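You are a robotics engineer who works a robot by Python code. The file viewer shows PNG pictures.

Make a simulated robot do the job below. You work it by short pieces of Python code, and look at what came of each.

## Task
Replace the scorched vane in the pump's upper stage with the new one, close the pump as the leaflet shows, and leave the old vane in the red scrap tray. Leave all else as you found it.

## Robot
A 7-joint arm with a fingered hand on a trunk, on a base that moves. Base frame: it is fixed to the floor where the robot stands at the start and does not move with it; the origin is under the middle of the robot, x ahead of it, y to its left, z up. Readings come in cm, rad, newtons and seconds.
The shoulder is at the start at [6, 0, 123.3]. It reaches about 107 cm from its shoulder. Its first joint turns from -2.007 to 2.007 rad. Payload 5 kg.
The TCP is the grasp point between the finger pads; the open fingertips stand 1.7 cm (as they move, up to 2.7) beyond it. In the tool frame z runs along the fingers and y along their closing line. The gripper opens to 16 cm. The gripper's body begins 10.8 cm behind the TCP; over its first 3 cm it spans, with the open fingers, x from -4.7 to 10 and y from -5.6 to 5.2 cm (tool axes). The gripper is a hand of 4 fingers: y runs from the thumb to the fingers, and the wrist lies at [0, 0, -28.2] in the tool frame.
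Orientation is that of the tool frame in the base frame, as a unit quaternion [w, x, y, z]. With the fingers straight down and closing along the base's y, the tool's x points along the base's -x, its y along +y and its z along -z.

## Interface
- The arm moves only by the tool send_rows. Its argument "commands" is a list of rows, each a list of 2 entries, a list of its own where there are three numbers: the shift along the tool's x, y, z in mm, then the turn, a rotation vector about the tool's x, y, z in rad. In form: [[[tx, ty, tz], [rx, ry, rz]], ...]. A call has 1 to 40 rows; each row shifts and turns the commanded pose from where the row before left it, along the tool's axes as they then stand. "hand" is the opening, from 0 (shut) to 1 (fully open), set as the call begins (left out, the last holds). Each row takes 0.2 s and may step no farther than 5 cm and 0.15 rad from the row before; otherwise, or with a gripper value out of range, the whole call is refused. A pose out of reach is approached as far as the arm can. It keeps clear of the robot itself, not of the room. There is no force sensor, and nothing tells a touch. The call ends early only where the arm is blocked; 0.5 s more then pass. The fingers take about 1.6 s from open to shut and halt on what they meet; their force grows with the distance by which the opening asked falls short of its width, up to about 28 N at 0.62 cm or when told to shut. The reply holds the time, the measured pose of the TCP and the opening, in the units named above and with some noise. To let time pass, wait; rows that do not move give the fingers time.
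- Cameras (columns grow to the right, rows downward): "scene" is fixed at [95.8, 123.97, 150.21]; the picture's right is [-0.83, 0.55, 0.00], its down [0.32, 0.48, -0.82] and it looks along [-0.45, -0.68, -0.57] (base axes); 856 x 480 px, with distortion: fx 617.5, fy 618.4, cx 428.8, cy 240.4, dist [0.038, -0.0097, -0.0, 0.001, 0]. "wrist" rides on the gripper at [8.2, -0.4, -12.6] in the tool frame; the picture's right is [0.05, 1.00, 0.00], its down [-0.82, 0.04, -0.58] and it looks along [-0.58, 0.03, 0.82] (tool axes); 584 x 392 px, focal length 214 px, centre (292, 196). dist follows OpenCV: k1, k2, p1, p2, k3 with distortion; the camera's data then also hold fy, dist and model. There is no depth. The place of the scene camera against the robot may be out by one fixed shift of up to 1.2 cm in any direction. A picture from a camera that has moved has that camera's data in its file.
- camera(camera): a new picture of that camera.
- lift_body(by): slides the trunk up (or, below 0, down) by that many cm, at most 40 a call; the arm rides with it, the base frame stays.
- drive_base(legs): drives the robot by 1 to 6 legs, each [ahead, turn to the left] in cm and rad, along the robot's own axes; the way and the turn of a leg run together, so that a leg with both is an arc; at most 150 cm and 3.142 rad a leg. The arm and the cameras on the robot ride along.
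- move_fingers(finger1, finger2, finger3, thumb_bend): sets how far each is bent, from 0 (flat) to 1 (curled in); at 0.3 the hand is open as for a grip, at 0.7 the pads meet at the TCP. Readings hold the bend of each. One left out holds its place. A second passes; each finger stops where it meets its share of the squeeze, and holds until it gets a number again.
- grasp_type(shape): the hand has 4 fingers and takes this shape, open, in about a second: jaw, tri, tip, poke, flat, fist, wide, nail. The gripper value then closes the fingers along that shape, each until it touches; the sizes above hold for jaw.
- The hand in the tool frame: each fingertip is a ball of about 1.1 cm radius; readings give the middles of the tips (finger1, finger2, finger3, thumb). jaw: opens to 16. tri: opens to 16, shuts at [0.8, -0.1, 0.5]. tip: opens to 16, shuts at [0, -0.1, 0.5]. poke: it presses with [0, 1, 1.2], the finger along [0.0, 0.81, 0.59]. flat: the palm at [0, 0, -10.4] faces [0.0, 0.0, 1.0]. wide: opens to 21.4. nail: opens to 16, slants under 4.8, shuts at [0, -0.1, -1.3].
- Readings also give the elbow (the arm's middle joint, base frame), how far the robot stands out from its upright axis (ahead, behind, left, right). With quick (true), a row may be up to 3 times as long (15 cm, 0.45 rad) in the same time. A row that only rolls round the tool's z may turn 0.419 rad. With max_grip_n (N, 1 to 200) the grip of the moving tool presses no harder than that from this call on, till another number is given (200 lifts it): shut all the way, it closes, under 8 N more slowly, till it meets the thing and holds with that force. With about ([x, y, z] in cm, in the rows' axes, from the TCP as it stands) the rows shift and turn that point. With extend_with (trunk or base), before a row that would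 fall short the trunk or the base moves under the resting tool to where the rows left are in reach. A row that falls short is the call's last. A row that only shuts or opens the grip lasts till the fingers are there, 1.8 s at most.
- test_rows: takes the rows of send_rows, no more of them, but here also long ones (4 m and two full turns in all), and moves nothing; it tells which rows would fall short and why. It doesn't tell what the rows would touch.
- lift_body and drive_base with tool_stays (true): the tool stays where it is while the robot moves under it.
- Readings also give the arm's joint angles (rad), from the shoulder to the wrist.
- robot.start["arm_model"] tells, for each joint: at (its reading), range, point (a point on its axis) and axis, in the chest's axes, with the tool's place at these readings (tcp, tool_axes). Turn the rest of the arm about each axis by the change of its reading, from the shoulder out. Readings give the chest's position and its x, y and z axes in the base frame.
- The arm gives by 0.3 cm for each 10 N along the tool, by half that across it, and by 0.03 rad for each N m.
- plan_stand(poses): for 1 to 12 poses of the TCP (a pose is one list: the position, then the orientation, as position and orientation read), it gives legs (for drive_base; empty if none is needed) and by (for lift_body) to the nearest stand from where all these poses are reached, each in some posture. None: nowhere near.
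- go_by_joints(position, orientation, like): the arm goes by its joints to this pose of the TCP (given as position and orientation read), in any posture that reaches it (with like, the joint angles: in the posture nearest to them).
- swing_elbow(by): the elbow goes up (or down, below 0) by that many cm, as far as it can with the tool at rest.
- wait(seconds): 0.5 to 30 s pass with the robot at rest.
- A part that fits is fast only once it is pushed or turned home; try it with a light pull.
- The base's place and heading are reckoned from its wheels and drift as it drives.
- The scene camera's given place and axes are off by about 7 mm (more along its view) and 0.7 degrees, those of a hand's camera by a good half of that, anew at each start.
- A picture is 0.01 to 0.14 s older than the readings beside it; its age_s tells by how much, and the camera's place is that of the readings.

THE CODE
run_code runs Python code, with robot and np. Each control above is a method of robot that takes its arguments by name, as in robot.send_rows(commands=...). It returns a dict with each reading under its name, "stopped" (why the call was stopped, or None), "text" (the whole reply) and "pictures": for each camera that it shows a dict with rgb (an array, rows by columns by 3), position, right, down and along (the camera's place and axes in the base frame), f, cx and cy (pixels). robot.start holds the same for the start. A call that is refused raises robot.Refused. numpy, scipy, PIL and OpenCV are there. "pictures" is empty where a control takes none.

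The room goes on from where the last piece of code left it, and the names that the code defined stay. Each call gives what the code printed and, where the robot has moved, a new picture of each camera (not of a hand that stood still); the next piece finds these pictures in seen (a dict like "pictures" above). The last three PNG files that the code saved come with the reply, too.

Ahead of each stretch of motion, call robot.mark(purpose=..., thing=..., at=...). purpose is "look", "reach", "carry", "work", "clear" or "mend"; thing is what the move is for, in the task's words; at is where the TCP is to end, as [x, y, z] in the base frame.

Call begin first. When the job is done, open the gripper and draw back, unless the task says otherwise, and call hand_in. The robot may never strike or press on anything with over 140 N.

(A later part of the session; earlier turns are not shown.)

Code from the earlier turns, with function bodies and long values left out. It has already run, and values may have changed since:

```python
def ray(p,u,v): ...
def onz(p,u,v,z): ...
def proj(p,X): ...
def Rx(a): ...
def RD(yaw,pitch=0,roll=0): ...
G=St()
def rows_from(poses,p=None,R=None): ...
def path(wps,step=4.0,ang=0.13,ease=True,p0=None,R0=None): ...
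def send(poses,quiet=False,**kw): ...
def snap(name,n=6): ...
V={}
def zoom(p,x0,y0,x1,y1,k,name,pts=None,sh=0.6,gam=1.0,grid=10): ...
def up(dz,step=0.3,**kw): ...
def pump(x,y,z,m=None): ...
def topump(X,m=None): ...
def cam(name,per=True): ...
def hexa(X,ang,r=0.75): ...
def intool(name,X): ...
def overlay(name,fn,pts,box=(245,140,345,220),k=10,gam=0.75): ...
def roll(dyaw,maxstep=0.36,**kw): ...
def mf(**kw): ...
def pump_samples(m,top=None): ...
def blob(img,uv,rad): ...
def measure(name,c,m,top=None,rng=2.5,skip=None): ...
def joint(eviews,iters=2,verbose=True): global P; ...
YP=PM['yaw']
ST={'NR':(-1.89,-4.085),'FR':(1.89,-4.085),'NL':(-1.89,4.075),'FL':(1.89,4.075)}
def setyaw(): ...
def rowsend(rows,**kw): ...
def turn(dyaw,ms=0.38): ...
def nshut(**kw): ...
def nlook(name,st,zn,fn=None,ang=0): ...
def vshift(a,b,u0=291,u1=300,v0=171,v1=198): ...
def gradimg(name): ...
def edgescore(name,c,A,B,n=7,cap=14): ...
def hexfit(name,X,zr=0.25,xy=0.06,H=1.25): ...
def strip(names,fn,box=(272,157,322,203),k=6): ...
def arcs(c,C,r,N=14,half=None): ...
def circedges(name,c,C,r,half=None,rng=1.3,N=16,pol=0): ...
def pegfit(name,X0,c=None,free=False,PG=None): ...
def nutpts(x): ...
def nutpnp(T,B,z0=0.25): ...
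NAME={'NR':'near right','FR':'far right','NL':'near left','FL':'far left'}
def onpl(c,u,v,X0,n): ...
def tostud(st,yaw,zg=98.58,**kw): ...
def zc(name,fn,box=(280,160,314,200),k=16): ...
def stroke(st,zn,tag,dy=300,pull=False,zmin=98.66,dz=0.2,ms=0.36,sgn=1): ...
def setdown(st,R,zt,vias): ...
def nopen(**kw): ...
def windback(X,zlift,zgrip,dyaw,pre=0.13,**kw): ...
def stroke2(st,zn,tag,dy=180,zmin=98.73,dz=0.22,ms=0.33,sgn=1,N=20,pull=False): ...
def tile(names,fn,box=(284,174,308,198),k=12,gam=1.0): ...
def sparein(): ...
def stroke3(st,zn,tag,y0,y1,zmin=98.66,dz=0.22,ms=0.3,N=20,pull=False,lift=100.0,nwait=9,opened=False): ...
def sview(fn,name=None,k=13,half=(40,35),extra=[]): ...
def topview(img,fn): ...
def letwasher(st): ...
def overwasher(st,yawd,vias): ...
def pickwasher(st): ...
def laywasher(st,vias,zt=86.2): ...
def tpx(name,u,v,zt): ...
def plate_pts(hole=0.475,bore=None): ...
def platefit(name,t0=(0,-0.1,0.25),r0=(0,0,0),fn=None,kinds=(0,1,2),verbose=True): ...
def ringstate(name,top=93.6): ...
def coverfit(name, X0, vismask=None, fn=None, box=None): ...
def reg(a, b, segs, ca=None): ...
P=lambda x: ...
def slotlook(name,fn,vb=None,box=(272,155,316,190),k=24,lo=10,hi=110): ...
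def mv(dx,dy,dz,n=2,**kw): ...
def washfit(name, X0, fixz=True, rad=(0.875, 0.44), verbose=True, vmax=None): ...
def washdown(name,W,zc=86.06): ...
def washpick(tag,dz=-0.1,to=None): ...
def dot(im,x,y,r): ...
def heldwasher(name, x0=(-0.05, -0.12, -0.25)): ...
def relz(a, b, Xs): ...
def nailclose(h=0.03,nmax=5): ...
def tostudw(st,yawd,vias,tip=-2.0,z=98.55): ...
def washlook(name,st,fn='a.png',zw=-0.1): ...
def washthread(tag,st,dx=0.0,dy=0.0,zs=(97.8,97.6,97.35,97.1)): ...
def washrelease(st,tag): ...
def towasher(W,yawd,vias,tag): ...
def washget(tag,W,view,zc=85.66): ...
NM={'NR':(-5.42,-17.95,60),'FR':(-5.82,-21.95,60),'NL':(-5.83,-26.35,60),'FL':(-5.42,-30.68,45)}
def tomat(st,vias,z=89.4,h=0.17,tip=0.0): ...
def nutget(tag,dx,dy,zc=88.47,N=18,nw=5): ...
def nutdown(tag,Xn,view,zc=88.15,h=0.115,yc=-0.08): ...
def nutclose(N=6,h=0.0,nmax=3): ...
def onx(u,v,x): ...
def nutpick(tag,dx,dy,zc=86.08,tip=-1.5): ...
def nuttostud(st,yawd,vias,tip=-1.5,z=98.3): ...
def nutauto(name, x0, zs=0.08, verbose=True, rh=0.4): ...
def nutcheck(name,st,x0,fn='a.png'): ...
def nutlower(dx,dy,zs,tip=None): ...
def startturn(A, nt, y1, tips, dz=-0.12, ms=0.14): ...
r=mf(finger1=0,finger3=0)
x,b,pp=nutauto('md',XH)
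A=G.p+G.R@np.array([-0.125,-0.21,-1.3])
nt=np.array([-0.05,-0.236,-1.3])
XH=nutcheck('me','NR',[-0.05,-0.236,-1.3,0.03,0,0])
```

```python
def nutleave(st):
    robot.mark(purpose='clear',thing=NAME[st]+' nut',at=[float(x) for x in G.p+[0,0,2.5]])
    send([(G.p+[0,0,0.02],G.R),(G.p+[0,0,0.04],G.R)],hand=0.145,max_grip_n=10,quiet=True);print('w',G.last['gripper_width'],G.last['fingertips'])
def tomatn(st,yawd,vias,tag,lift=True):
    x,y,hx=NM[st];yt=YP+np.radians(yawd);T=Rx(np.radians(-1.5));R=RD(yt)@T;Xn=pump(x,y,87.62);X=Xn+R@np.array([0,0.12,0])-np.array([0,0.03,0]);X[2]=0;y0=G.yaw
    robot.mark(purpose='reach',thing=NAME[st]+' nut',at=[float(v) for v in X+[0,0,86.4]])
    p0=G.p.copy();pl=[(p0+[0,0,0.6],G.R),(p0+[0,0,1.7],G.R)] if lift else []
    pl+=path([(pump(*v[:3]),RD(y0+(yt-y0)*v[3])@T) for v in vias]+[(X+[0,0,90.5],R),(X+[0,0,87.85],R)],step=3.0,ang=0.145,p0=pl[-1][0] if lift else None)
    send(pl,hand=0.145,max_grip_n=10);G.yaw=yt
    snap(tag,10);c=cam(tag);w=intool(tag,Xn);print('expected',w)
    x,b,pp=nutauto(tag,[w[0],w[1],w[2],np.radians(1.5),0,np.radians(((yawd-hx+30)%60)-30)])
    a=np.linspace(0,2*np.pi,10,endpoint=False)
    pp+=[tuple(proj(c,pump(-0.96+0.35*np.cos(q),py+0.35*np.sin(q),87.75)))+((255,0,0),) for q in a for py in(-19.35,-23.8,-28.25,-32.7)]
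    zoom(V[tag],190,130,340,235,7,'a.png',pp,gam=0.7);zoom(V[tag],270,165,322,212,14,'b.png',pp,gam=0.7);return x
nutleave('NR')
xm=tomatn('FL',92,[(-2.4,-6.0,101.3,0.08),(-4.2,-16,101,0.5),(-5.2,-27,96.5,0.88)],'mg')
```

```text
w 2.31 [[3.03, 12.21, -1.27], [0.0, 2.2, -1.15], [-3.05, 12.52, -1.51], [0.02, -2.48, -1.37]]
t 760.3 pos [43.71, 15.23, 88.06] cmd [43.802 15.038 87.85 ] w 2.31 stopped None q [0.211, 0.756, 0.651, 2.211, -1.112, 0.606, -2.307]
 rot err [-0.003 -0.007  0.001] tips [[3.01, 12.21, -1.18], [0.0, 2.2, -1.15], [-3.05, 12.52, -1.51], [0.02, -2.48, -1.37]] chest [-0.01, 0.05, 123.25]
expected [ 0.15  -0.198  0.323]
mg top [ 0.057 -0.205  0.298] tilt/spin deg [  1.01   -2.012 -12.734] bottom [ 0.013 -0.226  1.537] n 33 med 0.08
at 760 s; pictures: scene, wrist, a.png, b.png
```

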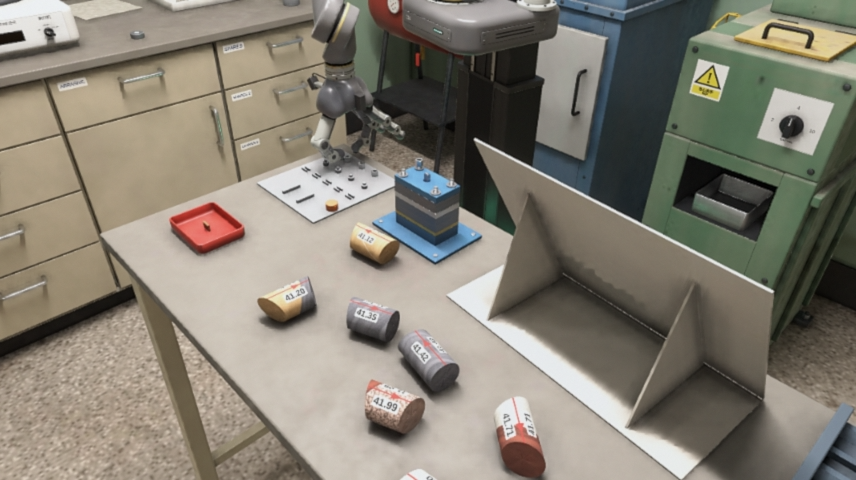

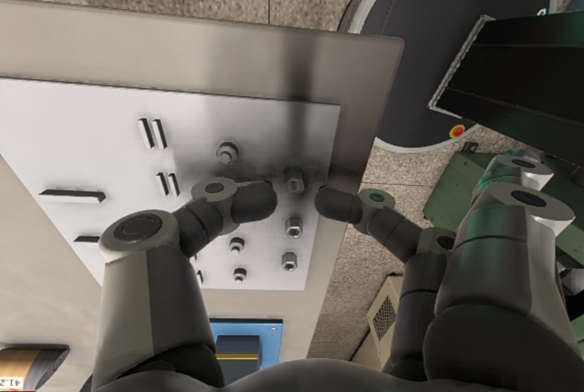

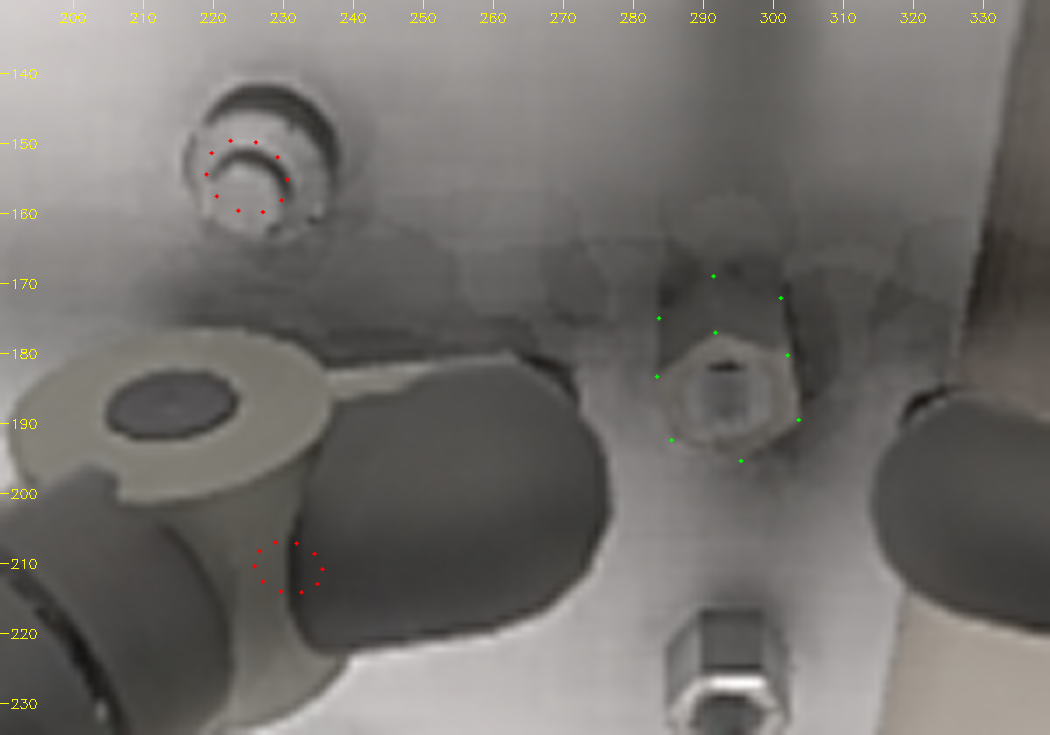

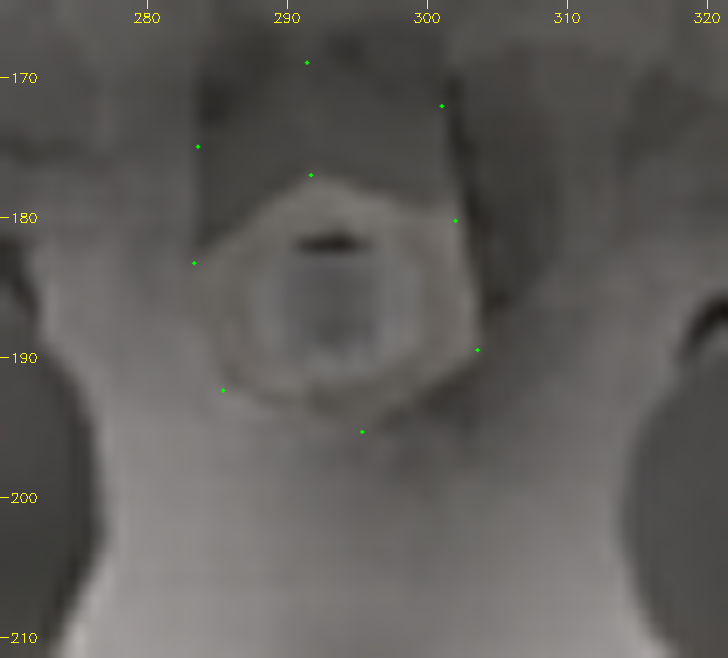

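```python
G.yaw+=np.radians(2)
nutpick('mh',0.03,-0.03)
XH,b,pp=nutauto('mhc',[-0.05,-0.18,-1.22,0.04,0,-0.08])
```

```text
t 761.3 pos [43.86, 15.27, 86.24] cmd [43.838 15.015 86.08 ] w 2.41 stopped None q [0.18, 0.789, 0.614, 2.199, -1.157, 0.576, -2.29]
 rot err [ 0.001 -0.006  0.002] tips [[3.01, 12.21, -1.18], [0.0, 2.2, -1.15], [-3.05, 12.52, -1.51], [0.05, -2.39, -1.59]] chest [-0.03, 0.03, 123.27]
762.0 1.47 [3.01, 12.19, -1.06] [0.05, 1.65, -1.23] [-0.03, -2.04, -1.48] [44.02, 15.23, 86.36]
762.7 1.17 [2.96, 11.53, -0.7] [0.0, 1.37, -1.25] [0.03, -1.9, -1.47] [43.98, 15.2, 86.32]
t 763.8 pos [43.79, 15.09, 88.14] cmd [43.838 15.015 88.022] w 0.99 stopped None q [0.218, 0.752, 0.66, 2.211, -1.114, 0.613, -2.346]
 rot err [-0.006 -0.005  0.002] tips [[2.95, 10.37, -0.02], [-0.02, 1.4, -1.18], [-3.04, 10.11, 0.18], [0.03, -1.9, -1.47]] chest [0.01, 0.04, 123.25]
mhc top [-0.033 -0.171 -1.225] tilt/spin deg [ 0.166 -0.248 -6.143] bottom [-0.038 -0.175  0.015] n 38 med 0.09
at 764 s; pictures: scene, wrist, a.png
```

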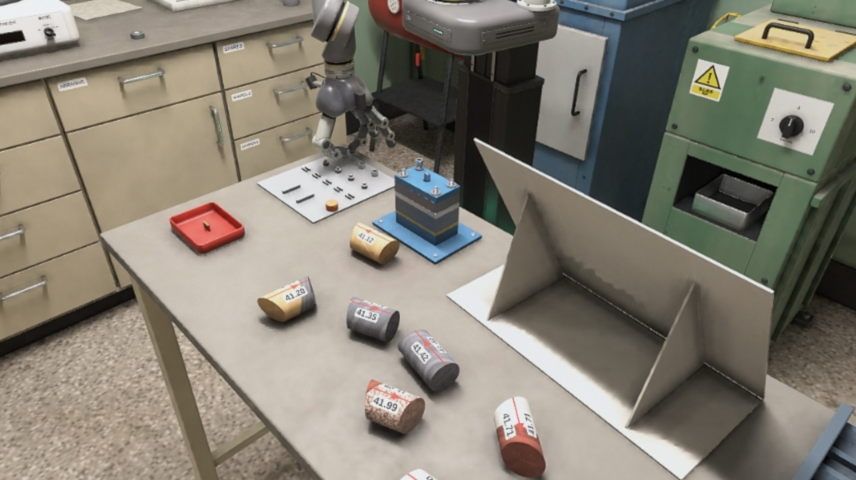

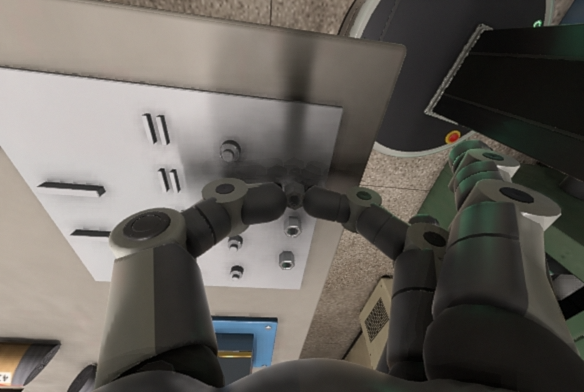

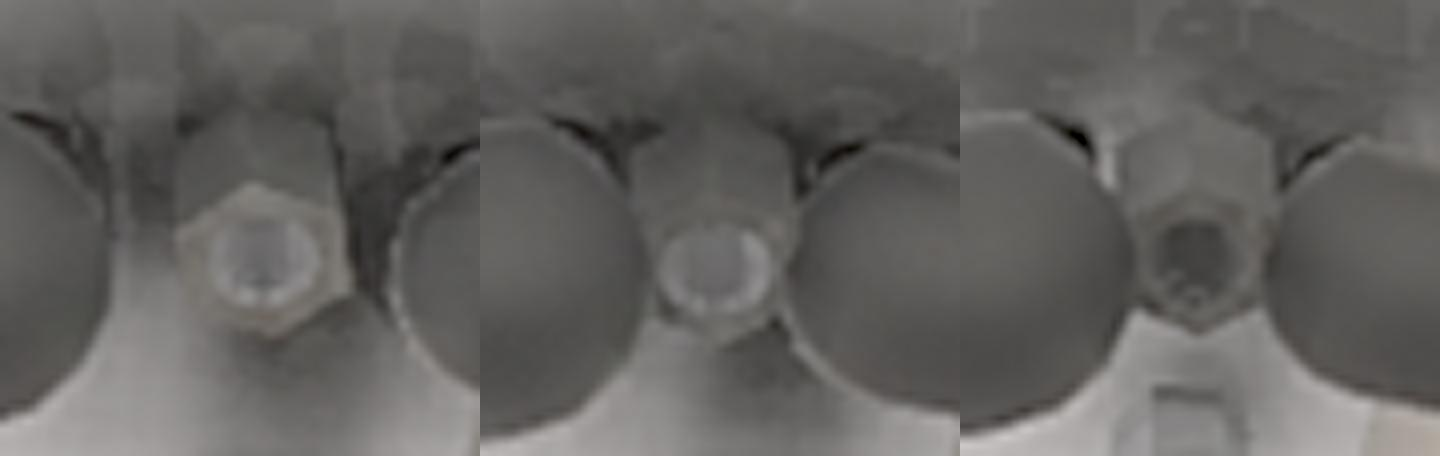

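```python
NB=np.array([-0.04,-0.2,0.0])
def nuttostud(st,yawd,vias,tip=-1.5,z=98.05):
    yt=YP+np.radians(yawd);R=RD(yt)@Rx(np.radians(tip));y0=G.yaw
    X=pump(*ST[st],0)-R@NB-np.array([-0.04,0.0,0]);X[2]=0
    pl=path([(pump(*v[:3]),RD(y0+(yt-y0)*v[3])@Rx(np.radians(tip))) for v in vias]+[(X+[0,0,100.0],R),(X+[0,0,z+0.25],R)],step=3.0,ang=0.13)+[(X+[0,0,z],R)]
    t=robot.test_rows(commands=rows_from(pl));print(t['text'][:200])
    assert 'every row is in reach' in t['text']
    robot.mark(purpose='carry',thing=NAME[st]+' nut',at=[float(x) for x in X+[0,0,97.5]])
    send(pl);G.yaw=yt
nuttostud('FL',120,[(-5.3,-29.5,92.5,0.0),(-4.0,-19,100.5,0.3),(-1.0,-6,102.6,0.7),(1.4,2.6,101.8,0.95)])
XH=nutcheck('mi','FL',XH)
```

```text
every row is in reach
fingertips at the last pose, as now bent (base frame): [[38.9, 41.5, 98.4], [43.8, 49.6, 99.4], [35.2, 46.3, 98.2], [46.4, 51.8, 99.6]]
t 767.5 pos [45.03, 50.6, 98.09] cmd [44.939 50.432 98.05 ] w 0.95 stopped None q [-0.401, 0.99, 0.834, 1.415, -1.114, 1.288, -2.827]
 rot err [ 0.002 -0.009  0.005] tips [[3.04, 10.07, 0.19], [-0.02, 1.4, -1.18], [-3.04, 10.11, 0.18], [0.03, -1.9, -1.47]] chest [0.03, -0.02, 123.41]
mi n 118 med 0.11 tcp(pump) [ 1.73   3.957 98.171] -cmd [-0.05   0.016  0.121] -prior [-0.09  -0.083  0.044] sd [0.025 0.021 0.026]
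mi top [-0.002 -0.194 -1.252] tilt/spin deg [ 1.933  0.664 -3.557] bottom [ 0.013 -0.236 -0.013] n 45 med 0.09
stud in tool [-0.021 -0.202  0.267] to go [-0.034  0.033] nut top z 99.41851453663983
at 768 s; pictures: scene, wrist, a.png
```

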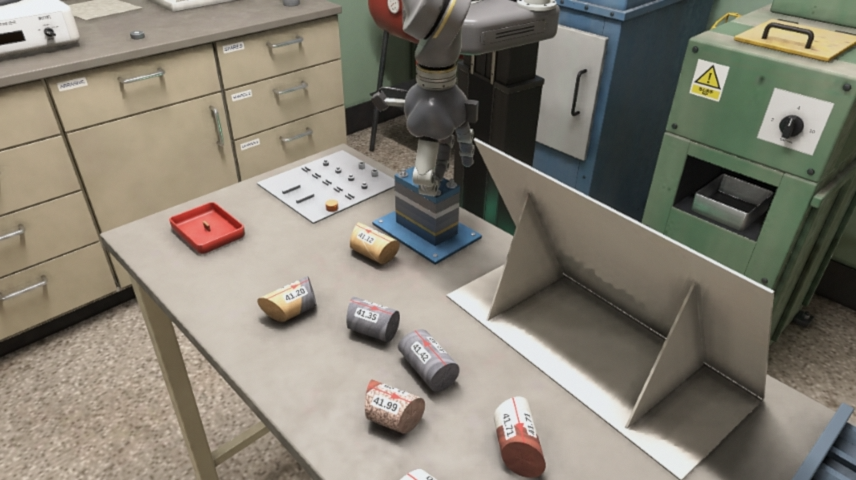

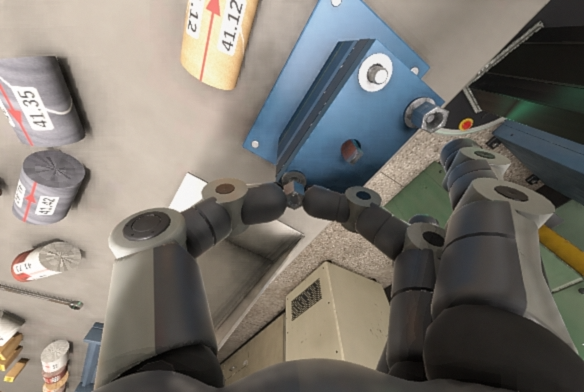

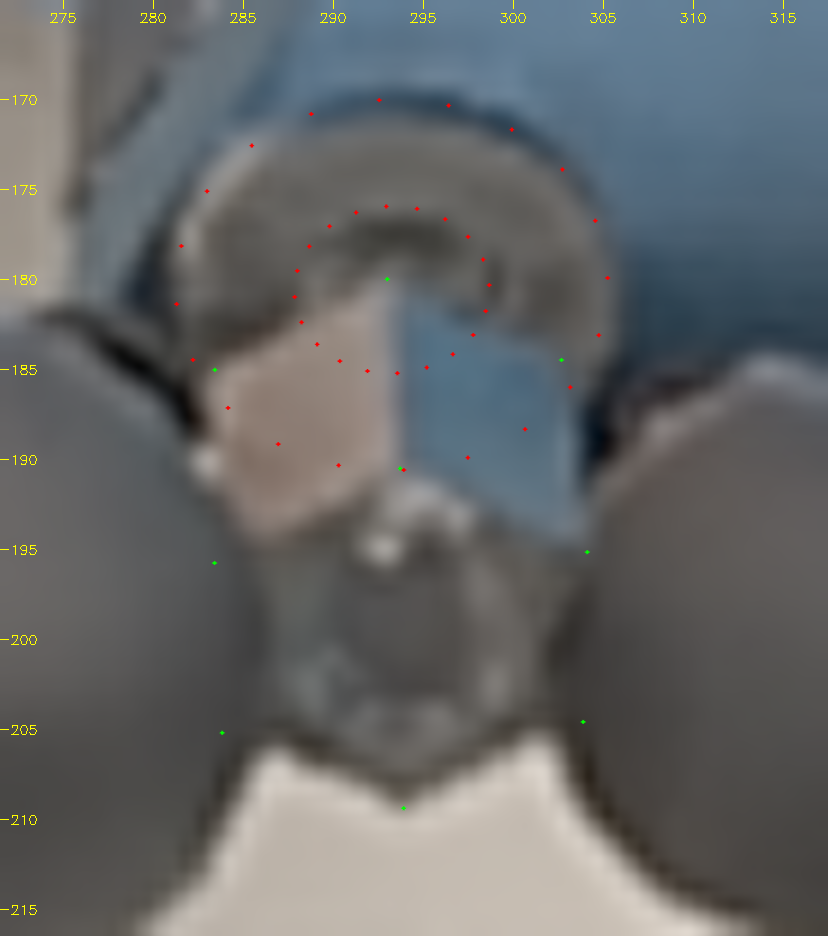

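```python
nutlower(-0.09,0.04,(97.9,97.73,97.57,97.4))
XH=nutcheck('mj','FL',XH)
```

```text
t 768.6 pos [44.83, 50.54, 97.52] cmd [44.851 50.475 97.4  ] w 0.95 stopped None q [-0.403, 0.997, 0.831, 1.422, -1.115, 1.274, -2.817]
 rot err [ 0.002 -0.009  0.005] tips [[3.04, 10.07, 0.19], [-0.02, 1.4, -1.18], [-3.04, 10.11, 0.18], [0.03, -1.9, -1.47]] chest [0.03, -0.01, 123.41]
mj n 116 med 0.19 tcp(pump) [ 1.567  3.958 97.493] -cmd [-0.122 -0.056  0.093] -prior [-0.081 -0.004 -0.019] sd [0.023 0.015 0.026]
mj top [ 0.013 -0.203 -1.287] tilt/spin deg [ 2.542 -2.389 -4.812] bottom [-0.038 -0.258 -0.049] n 44 med 0.1
stud in tool [ 0.056 -0.331 -0.413] to go [ 0.094 -0.073] nut top z 98.7757957161726
at 769 s; pictures: scene, wrist, a.png
```

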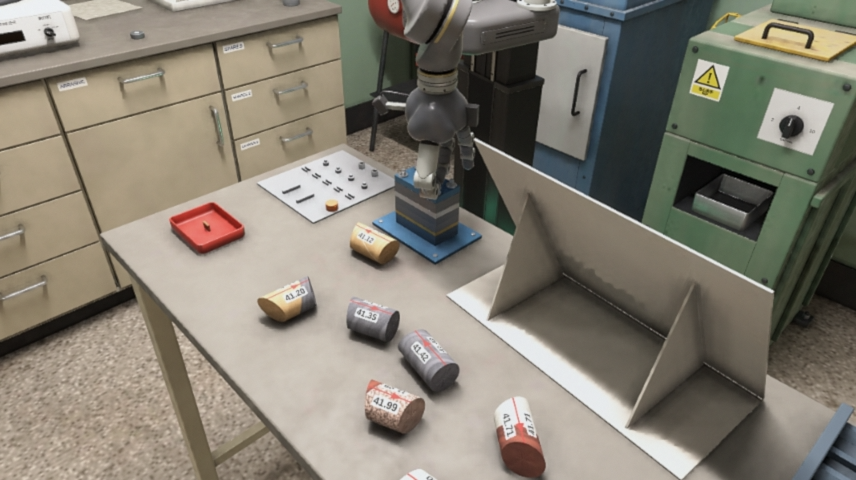

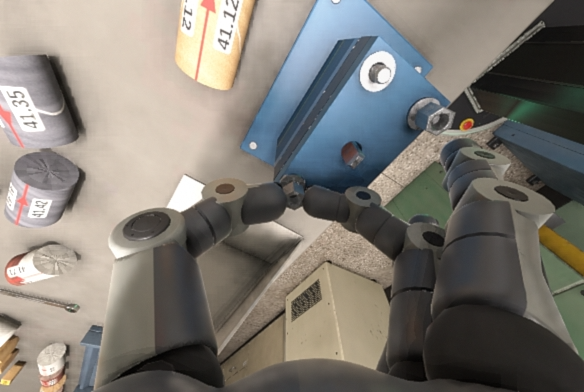

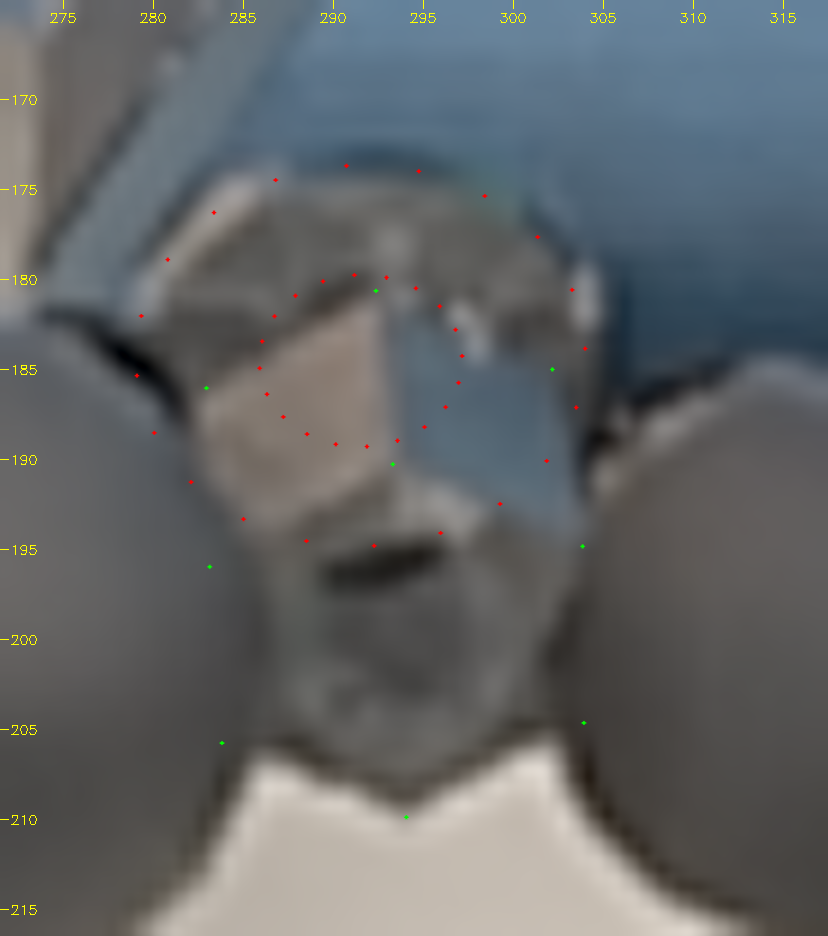

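```python
robot.mark(purpose='work',thing='far left nut',at=[float(x) for x in pump(*ST['FL'],97.4)])
A=G.p+G.R@np.array([-0.03,-0.29,-1.29]);nt=np.array([0.0,-0.21,-1.29]);print(topump(A))
startturn(A,nt,8,[(120,-2),(8,-2)],dz=-0.1,ms=0.125)
XH=nutcheck('mk','FL',XH)
```

```text
[ 1.962  4.179 98.682]
t 772.5 pos [44.93, 50.98, 97.31] cmd [45.    50.949 97.3  ] w 0.89 stopped None q [-0.529, 0.888, 0.578, 1.45, -0.808, 1.094, -0.949]
 rot err [-0.006 -0.    -0.002] tips [[3.04, 10.07, 0.19], [0.05, 1.23, -1.14], [-3.04, 10.11, 0.18], [0.0, -1.92, -1.41]] chest [0.09, 0.06, 123.39]
mk n 127 med 0.19 tcp(pump) [ 1.912  4.412 97.288] -cmd [-0.011 -0.022 -0.012] -prior [-0.014 -0.035 -0.108] sd [0.013 0.021 0.026]
mk top [ 0.059 -0.267 -1.315] tilt/spin deg [ 2.863  1.177 -3.924] bottom [ 0.085 -0.329 -0.077] n 37 med 0.07
stud in tool [ 0.068 -0.309 -0.623] to go [-0.017  0.02 ] nut top z 98.59296442643767
at 772 s; pictures: scene, wrist, a.png
```

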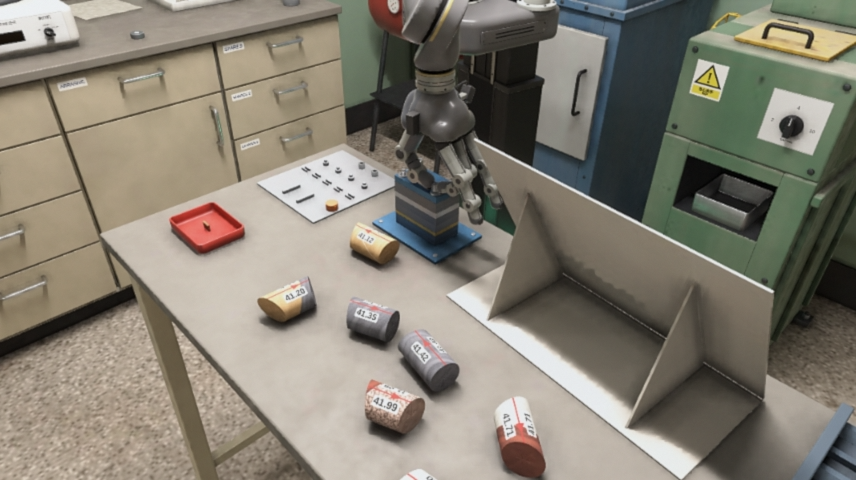

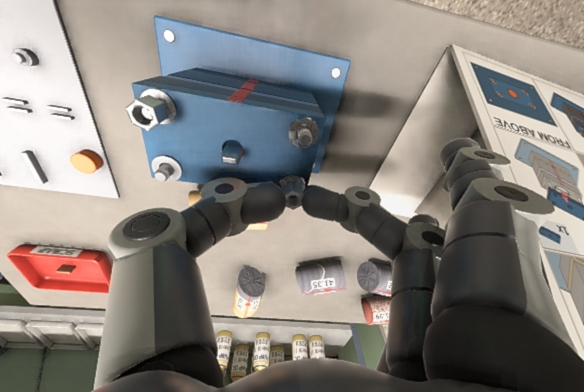

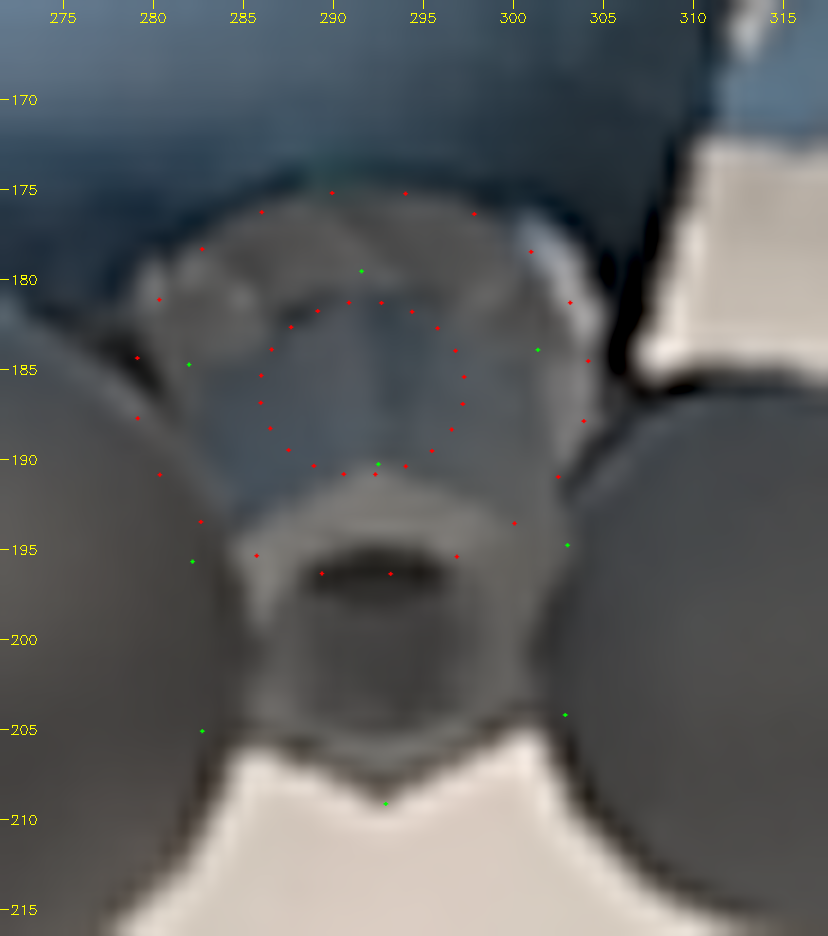

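```python
c=cam('mk');B0=onz(c,454.5,45,86.2);print('foot',topump(B0))
S=cam('S')
def ony(c,u,v,y):
    o,d=ray(c,u,v);o_=topump(o);d_=topump(o+d)-o_;return o_+d_*(y-o_[1])/d_[1]
for y in(16.0,16.3,16.6): print(y,ony(S,475,140,y),ony(S,513,235,y),ony(c,454.5,45,y),ony(c,482,122,y))
zoom(V['mk'],420,20,584,300,4,'a.png',gam=0.9,grid=20)
print([k for k in G.last.keys()]);print(G.last['text'][-700:])
```

```text
foot [-8.823 17.502 86.2  ]
16.0 [  6.122  16.    112.346] [-5.043 16.    91.057] [-8.53  16.    88.492] [-4.2   16.    95.327]
16.3 [  6.462  16.3   112.568] [-4.64  16.3   91.402] [-8.588 16.3   88.034] [-4.164 16.3   95.018]
16.6 [  6.801  16.6   112.789] [-4.236 16.6   91.746] [-8.647 16.6   87.577] [-4.128 16.6   94.709]
['stopped', 'text', 't', 'position', 'orientation', 'gripper_width', 'shape', 'bend', 'fingertips', 'joint angles', 'elbow', "joints allow a turn about the tool's z of", 'trunk travel left (down, up)', 'robot x, y, heading', 'stands out', 'chest position', 'chest axes', 'pictures']
t: 772.5
position: [44.93, 50.98, 97.31]
orientation: [-0.003, -0.158, 0.987, 0.02]
gripper_width: 0.89
shape: nail
bend: [0.22, 0.73, 0.22, 0.57]
fingertips: [[3.04, 10.07, 0.19], [0.05, 1.23, -1.14], [-3.04, 10.11, 0.18], [0.0, -1.92, -1.41]]
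joint angles: [-0.529, 0.888, 0.578, 1.45, -0.808, 1.094, -0.949]
elbow: [32.66, 17.98, 145.14]
joints allow a turn about the tool's z of: [5.585, -2.094]
trunk travel left (down, up): [-84.2, 14.8]
robot x, y, heading: [-0.18, -0.11, 0.004]
stands out: [52.0, 30.2, 63.1, 34.5]
chest position: [0.09, 0.06, 123.39]
chest axes: [[1.0, -0.0001, -0.0002], [0.0001, 1.0, 0.0], [0.0002, 0.0, 1.0]]
at 772 s; pictures: a.png
```

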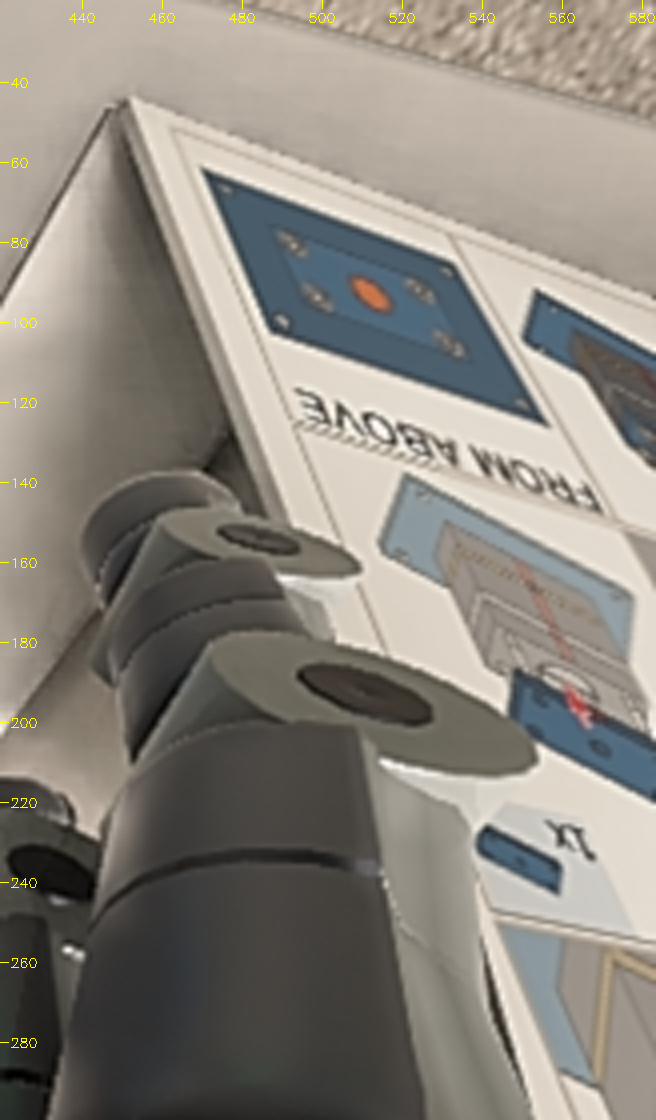

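```python
robot.mark(purpose='clear',thing='far left nut',at=[float(x) for x in G.p+[0,0,2.5]])
r=mf(finger1=0.24,finger3=0.24);print(r['fingertips'],r['bend'])
up(0.5,0.25)
x=nutcheck('ml','FL',[0.05,-0.27,-0.9,0.03,0,0],'b.png')
strip(['mk','ml'],'a.png',box=(272,165,318,217),k=10)
print(vshift('mk','ml',288,300,190,212))
```

```text
[[3.04, 10.07, 0.19], [0.05, 1.23, -1.14], [-2.97, 9.89, 0.19], [0.0, -1.92, -1.41]] [0.22, 0.73, 0.24, 0.57]
t 774.3 pos [45.03, 51.04, 97.93] cmd [45.    50.949 97.8  ] w 10.92 stopped None q [-0.529, 0.881, 0.581, 1.45, -0.806, 1.103, -0.955]
 rot err [-0.004 -0.     0.   ] tips [[3.04, 10.07, 0.19], [-0.08, 1.19, -1.22], [-2.96, 9.89, 0.27], [0.0, -1.92, -1.41]] chest [0.08, 0.06, 123.4]
ml n 122 med 0.19 tcp(pump) [ 1.874  4.479 97.824] -cmd [-0.06   0.037  0.024] -prior [-0.054  0.012 -0.133] sd [0.017 0.021 0.026]
ml top [-0.006 -0.306 -0.729] tilt/spin deg [-3.308 -2.272  4.316] bottom [-0.055 -0.235  0.508] n 29 med 0.17
stud in tool [ 0.04  -0.4   -0.089] to go [ 0.094 -0.165] nut top z 98.5419591902588
[ 0.98 -4.5  -1.  ]
at 774 s; pictures: scene, wrist, b.png, a.png
```

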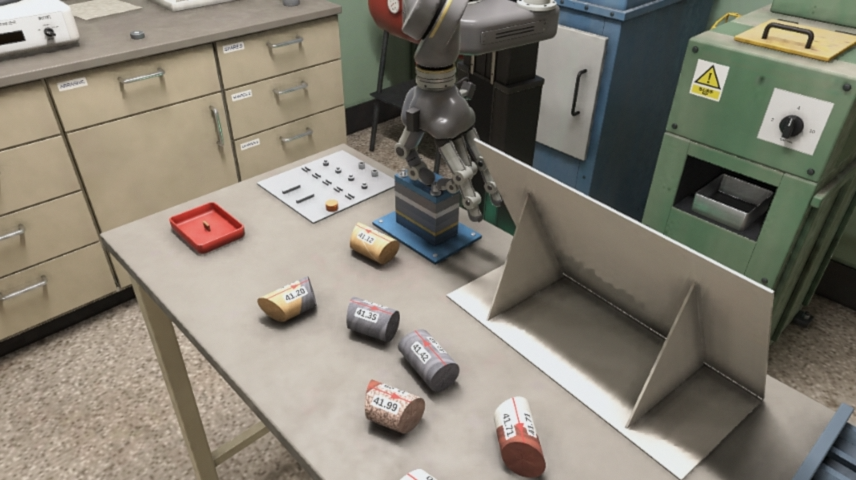

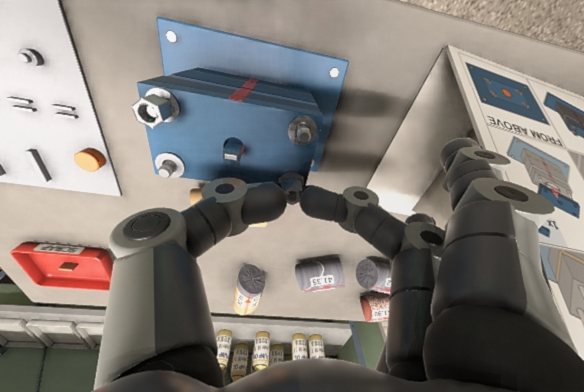

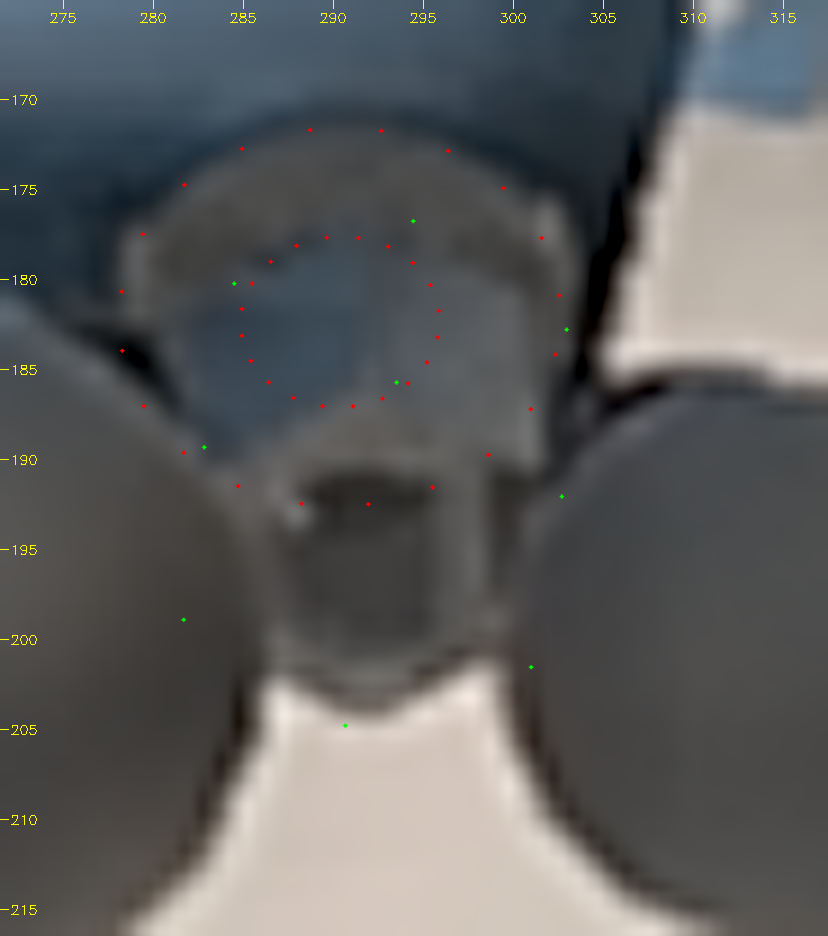

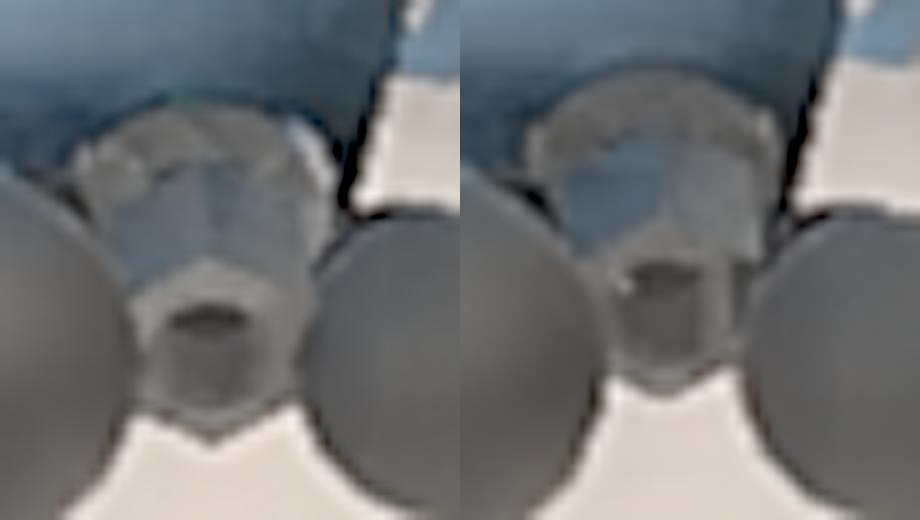

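```python
p0=G.p.copy();pl=[(p0+[0,0,0.6],G.R),(p0+[0,0,1.5],G.R)]
pl+=path([(pump(1.8,3.6,101.0),RD(YP+np.radians(30))),(pump(1.85,3.8,102.3),RD(YP+np.radians(70)))],step=1.5,ang=0.145,p0=pl[-1][0])
send(pl,max_grip_n=20);G.yaw=YP+np.radians(70)
X=pump(*ST['FL'],0)-np.array([-0.03,0.02,0])
robot.mark(purpose='reach',thing='far left nut',at=[float(x) for x in X+[0,0,98.95]])
G.last=robot.grasp_type(shape='tip')
r=mf(finger1=0.28,finger3=0.28,finger2=0.645,thumb_bend=0.645);print(r['fingertips'],r['bend'])
send([(X+[0,0,z],G.R) for z in(102.2,102.0,101.6,101.1,100.6)]);print(G.last['bend'])
```

```text
t 777.0 pos [44.98, 50.31, 102.23] cmd [ 45.035  50.314 102.3  ] w 10.57 stopped None q [-0.436, 0.876, 0.756, 1.433, -0.988, 1.279, -2.018]
 rot err [-0.004 -0.001 -0.002] tips [[3.04, 9.86, 0.33], [-0.05, 1.01, -1.26], [-2.96, 9.89, 0.27], [0.03, -1.63, -1.55]] chest [-0.09, 0.1, 123.39]
[[3.02, 9.27, 0.48], [0.05, 4.84, 1.33], [-3.0, 9.91, 0.28], [-0.01, -5.28, 1.39]] [0.28, 0.5, 0.22, 0.36]
t 780.7 pos [45.06, 50.7, 100.49] cmd [ 45.056  50.571 100.6  ] w 10.67 stopped None q [-0.449, 0.902, 0.744, 1.428, -0.995, 1.253, -1.997]
 rot err [-0.004 -0.001  0.001] tips [[3.02, 9.27, 0.48], [0.02, 2.29, 0.65], [-2.96, 9.29, 0.55], [-0.03, -2.51, 0.44]] chest [-0.09, 0.1, 123.39]
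[0.28, 0.64, 0.28, 0.64]
at 781 s; pictures: scene, wrist
```

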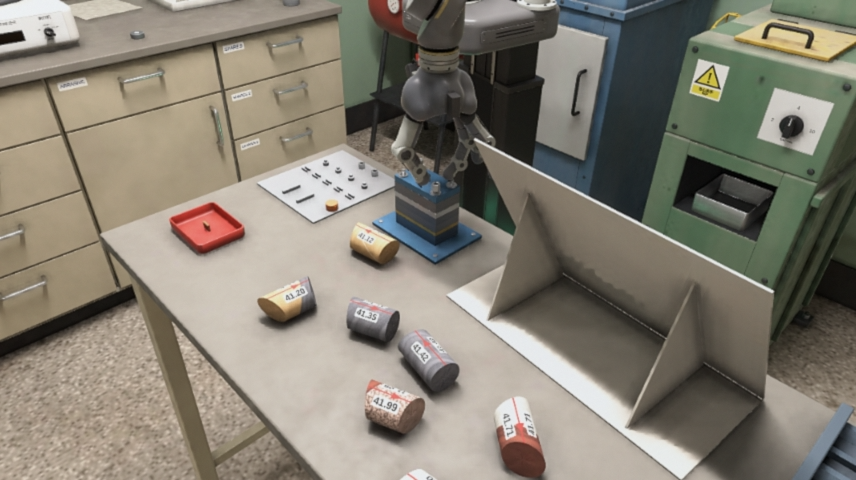

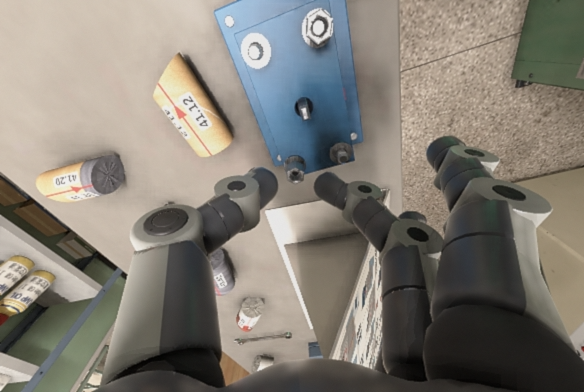

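```python
send([(X+[0,0,z],G.R) for z in(99.9,99.3,98.95)])
nlook('k0a','FL',98.72);h=hexfit('k0a',pump(*ST['FL'],98.7));print(h)
overlay('k0a','a.png',hexa(pump(*ST['FL'],h[2]),np.radians(h[1])),box=(268,155,326,208),k=14,gam=0.6)
```

```text
t 781.7 pos [45.0, 50.73, 99.02] cmd [45.056 50.571 98.95 ] w 10.66 stopped None q [-0.454, 0.925, 0.733, 1.433, -1.002, 1.222, -1.976]
 rot err [-0.004 -0.001  0.001] tips [[3.02, 9.27, 0.48], [0.02, 2.29, 0.65], [-2.96, 9.29, 0.55], [-0.03, -2.51, 0.44]] chest [-0.09, 0.09, 123.39]
k0a t 781.7 stud in tool [ 0.009 -0.028  0.261] act-cmd [-0.055  0.033  0.031] tips [0.02, 2.29, 0.65] [-0.03, -2.51, 0.44]
[ 3.766  6.    98.8    0.06   0.   ]
at 782 s; pictures: scene, wrist, a.png
```

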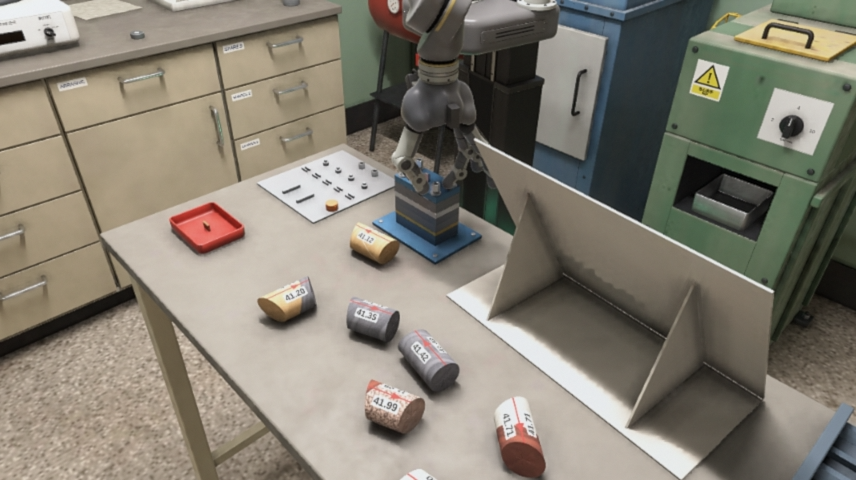

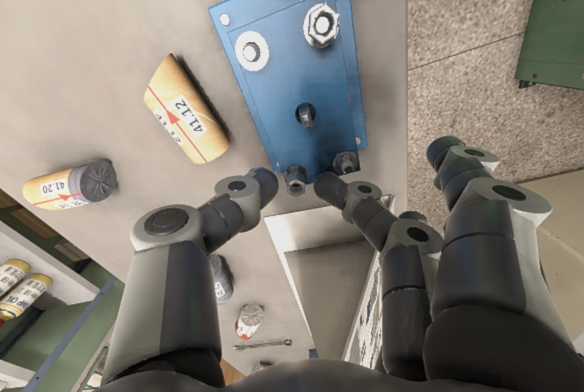

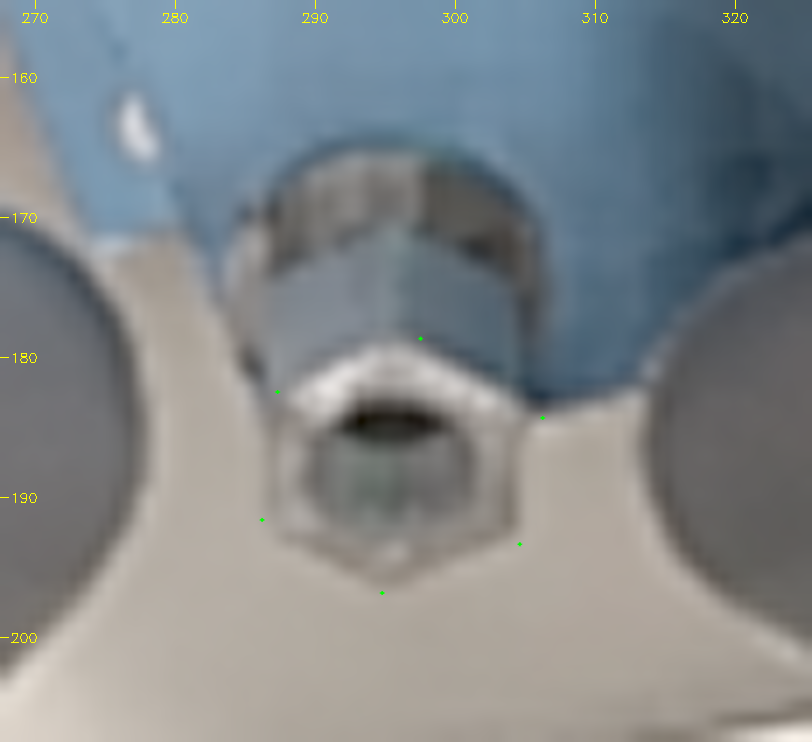

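```python
XS={'FL':X.copy()}
def rundown(st,zn,tag,dy,ms=0.36,spare=None,fn=None):
    # pinch, turn clockwise, look
    robot.mark(purpose='work',thing=NAME[st]+' nut',at=[float(x) for x in G.p])
    nshut(**({} if spare is None else dict(finger1=spare,finger3=spare)))
    turn(-np.radians(dy),ms)
    zn-=0.125*dy/360
    nlook(tag,st,zn);return zn
def regrip(st,zn,tag,dy,zmin=98.72,lift=100.0):
    mf(finger2=0.645,thumb_bend=0.645)
    windback(XS[st],lift,max(zmin,zn+0.2),np.radians(dy),max_grip_n=20)
    nlook(tag,st,zn);h=hexfit(tag,pump(*ST[st],zn));print('  hex',h,'zn',round(zn,2),'yaw',round(np.degrees(G.yaw-YP)))
    d=intool(tag,pump(*ST[st],zn))
    if np.hypot(d[0],d[1])>0.35: raise RuntimeError('off centre')
    return h
zn=rundown('FL',98.75,'k0b',240,spare=0.25);print(G.last['fingertips'],G.last['joint angles'])
regrip('FL',zn,'k1a',240)
strip(['k0a','k0b','k1a'],'a.png',box=(272,157,322,203),k=9)
```

```text
k0b t 786.0 stud in tool [0.017 0.164 0.167] act-cmd [-0.101  0.167 -0.115] tips [0.04, 1.64, 0.76] [0.05, -1.5, 0.35]
[[2.93, 9.7, 0.34], [0.04, 1.64, 0.76], [-2.95, 9.72, 0.33], [0.05, -1.5, 0.35]] [-0.941, 0.789, -0.042, 1.433, -0.243, 1.073, 1.822]
k1a t 790.1 stud in tool [ 0.031 -0.01   0.199] act-cmd [-0.033  0.052 -0.001] tips [0.01, 2.22, 0.71] [-0.02, -2.45, 0.34]
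  hex [ 3.826 12.    98.667  0.06   0.   ] zn 98.67 yaw 70
at 790 s; pictures: scene, wrist, a.png
```

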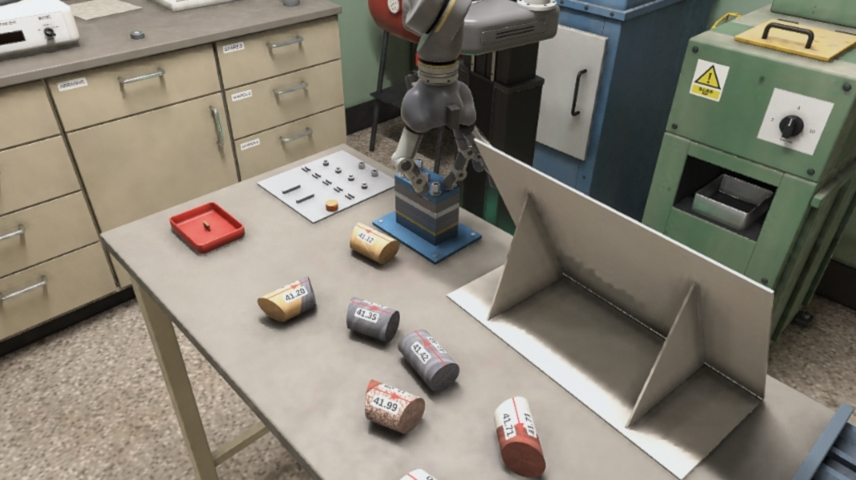

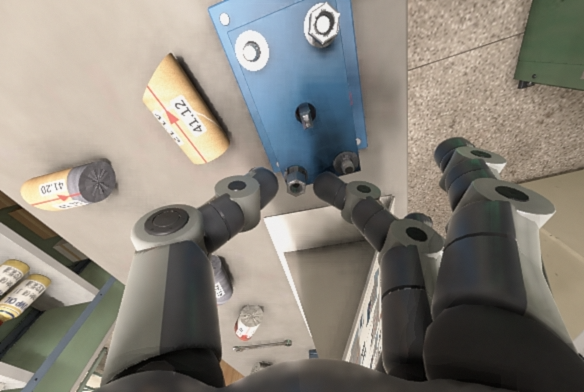

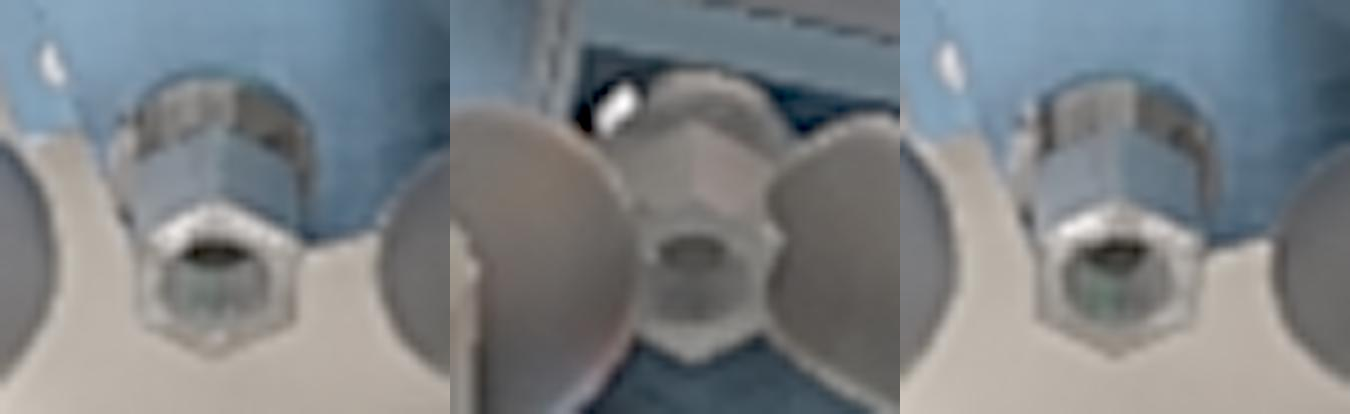

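```python
for i in(1,2,3):
    zn=rundown('FL',zn,'k%db'%i,240)
    h=regrip('FL',zn,'k%da'%(i+1),240,zmin=98.83)
strip(['k1a','k2a','k3a','k4a','k1b','k2b','k3b','h0a'],'a.png',box=(272,157,322,203),k=8)
```

```text
k1b t 794.4 stud in tool [-0.017  0.069  0.23 ] act-cmd [-0.037  0.09  -0.053] tips [-0.02, 1.54, 0.79] [-0.04, -1.53, 0.51]
k2a t 798.7 stud in tool [-0.029 -0.075  0.292] act-cmd [-0.107  0.004  0.046] tips [0.02, 2.33, 0.68] [-0.07, -2.49, 0.36]
  hex [ 3.936 15.    98.583  0.     0.   ] zn 98.58 yaw 70
k2b t 802.9 stud in tool [-0.055  0.05   0.27 ] act-cmd [ 0.006  0.086 -0.06 ] tips [0.11, 1.59, 0.82] [-0.01, -1.55, 0.44]
k3a t 807.0 stud in tool [-0.004 -0.066  0.387] act-cmd [-0.094  0.027  0.057] tips [0.02, 2.2, 0.58] [0.1, -2.57, 0.38]
  hex [ 3.576 12.    98.5    0.     0.   ] zn 98.5 yaw 70
k3b t 811.3 stud in tool [0.032 0.162 0.362] act-cmd [-0.113  0.162 -0.051] tips [0.04, 1.57, 0.79] [0.0, -1.57, 0.35]
k4a t 815.9 stud in tool [ 0.019 -0.094  0.465] act-cmd [-0.119  0.053  0.052] tips [0.05, 2.21, 0.68] [-0.04, -2.5, 0.36]
  hex [ 3.596  9.    98.467  0.     0.   ] zn 98.42 yaw 70
at 816 s; pictures: scene, wrist, a.png
```

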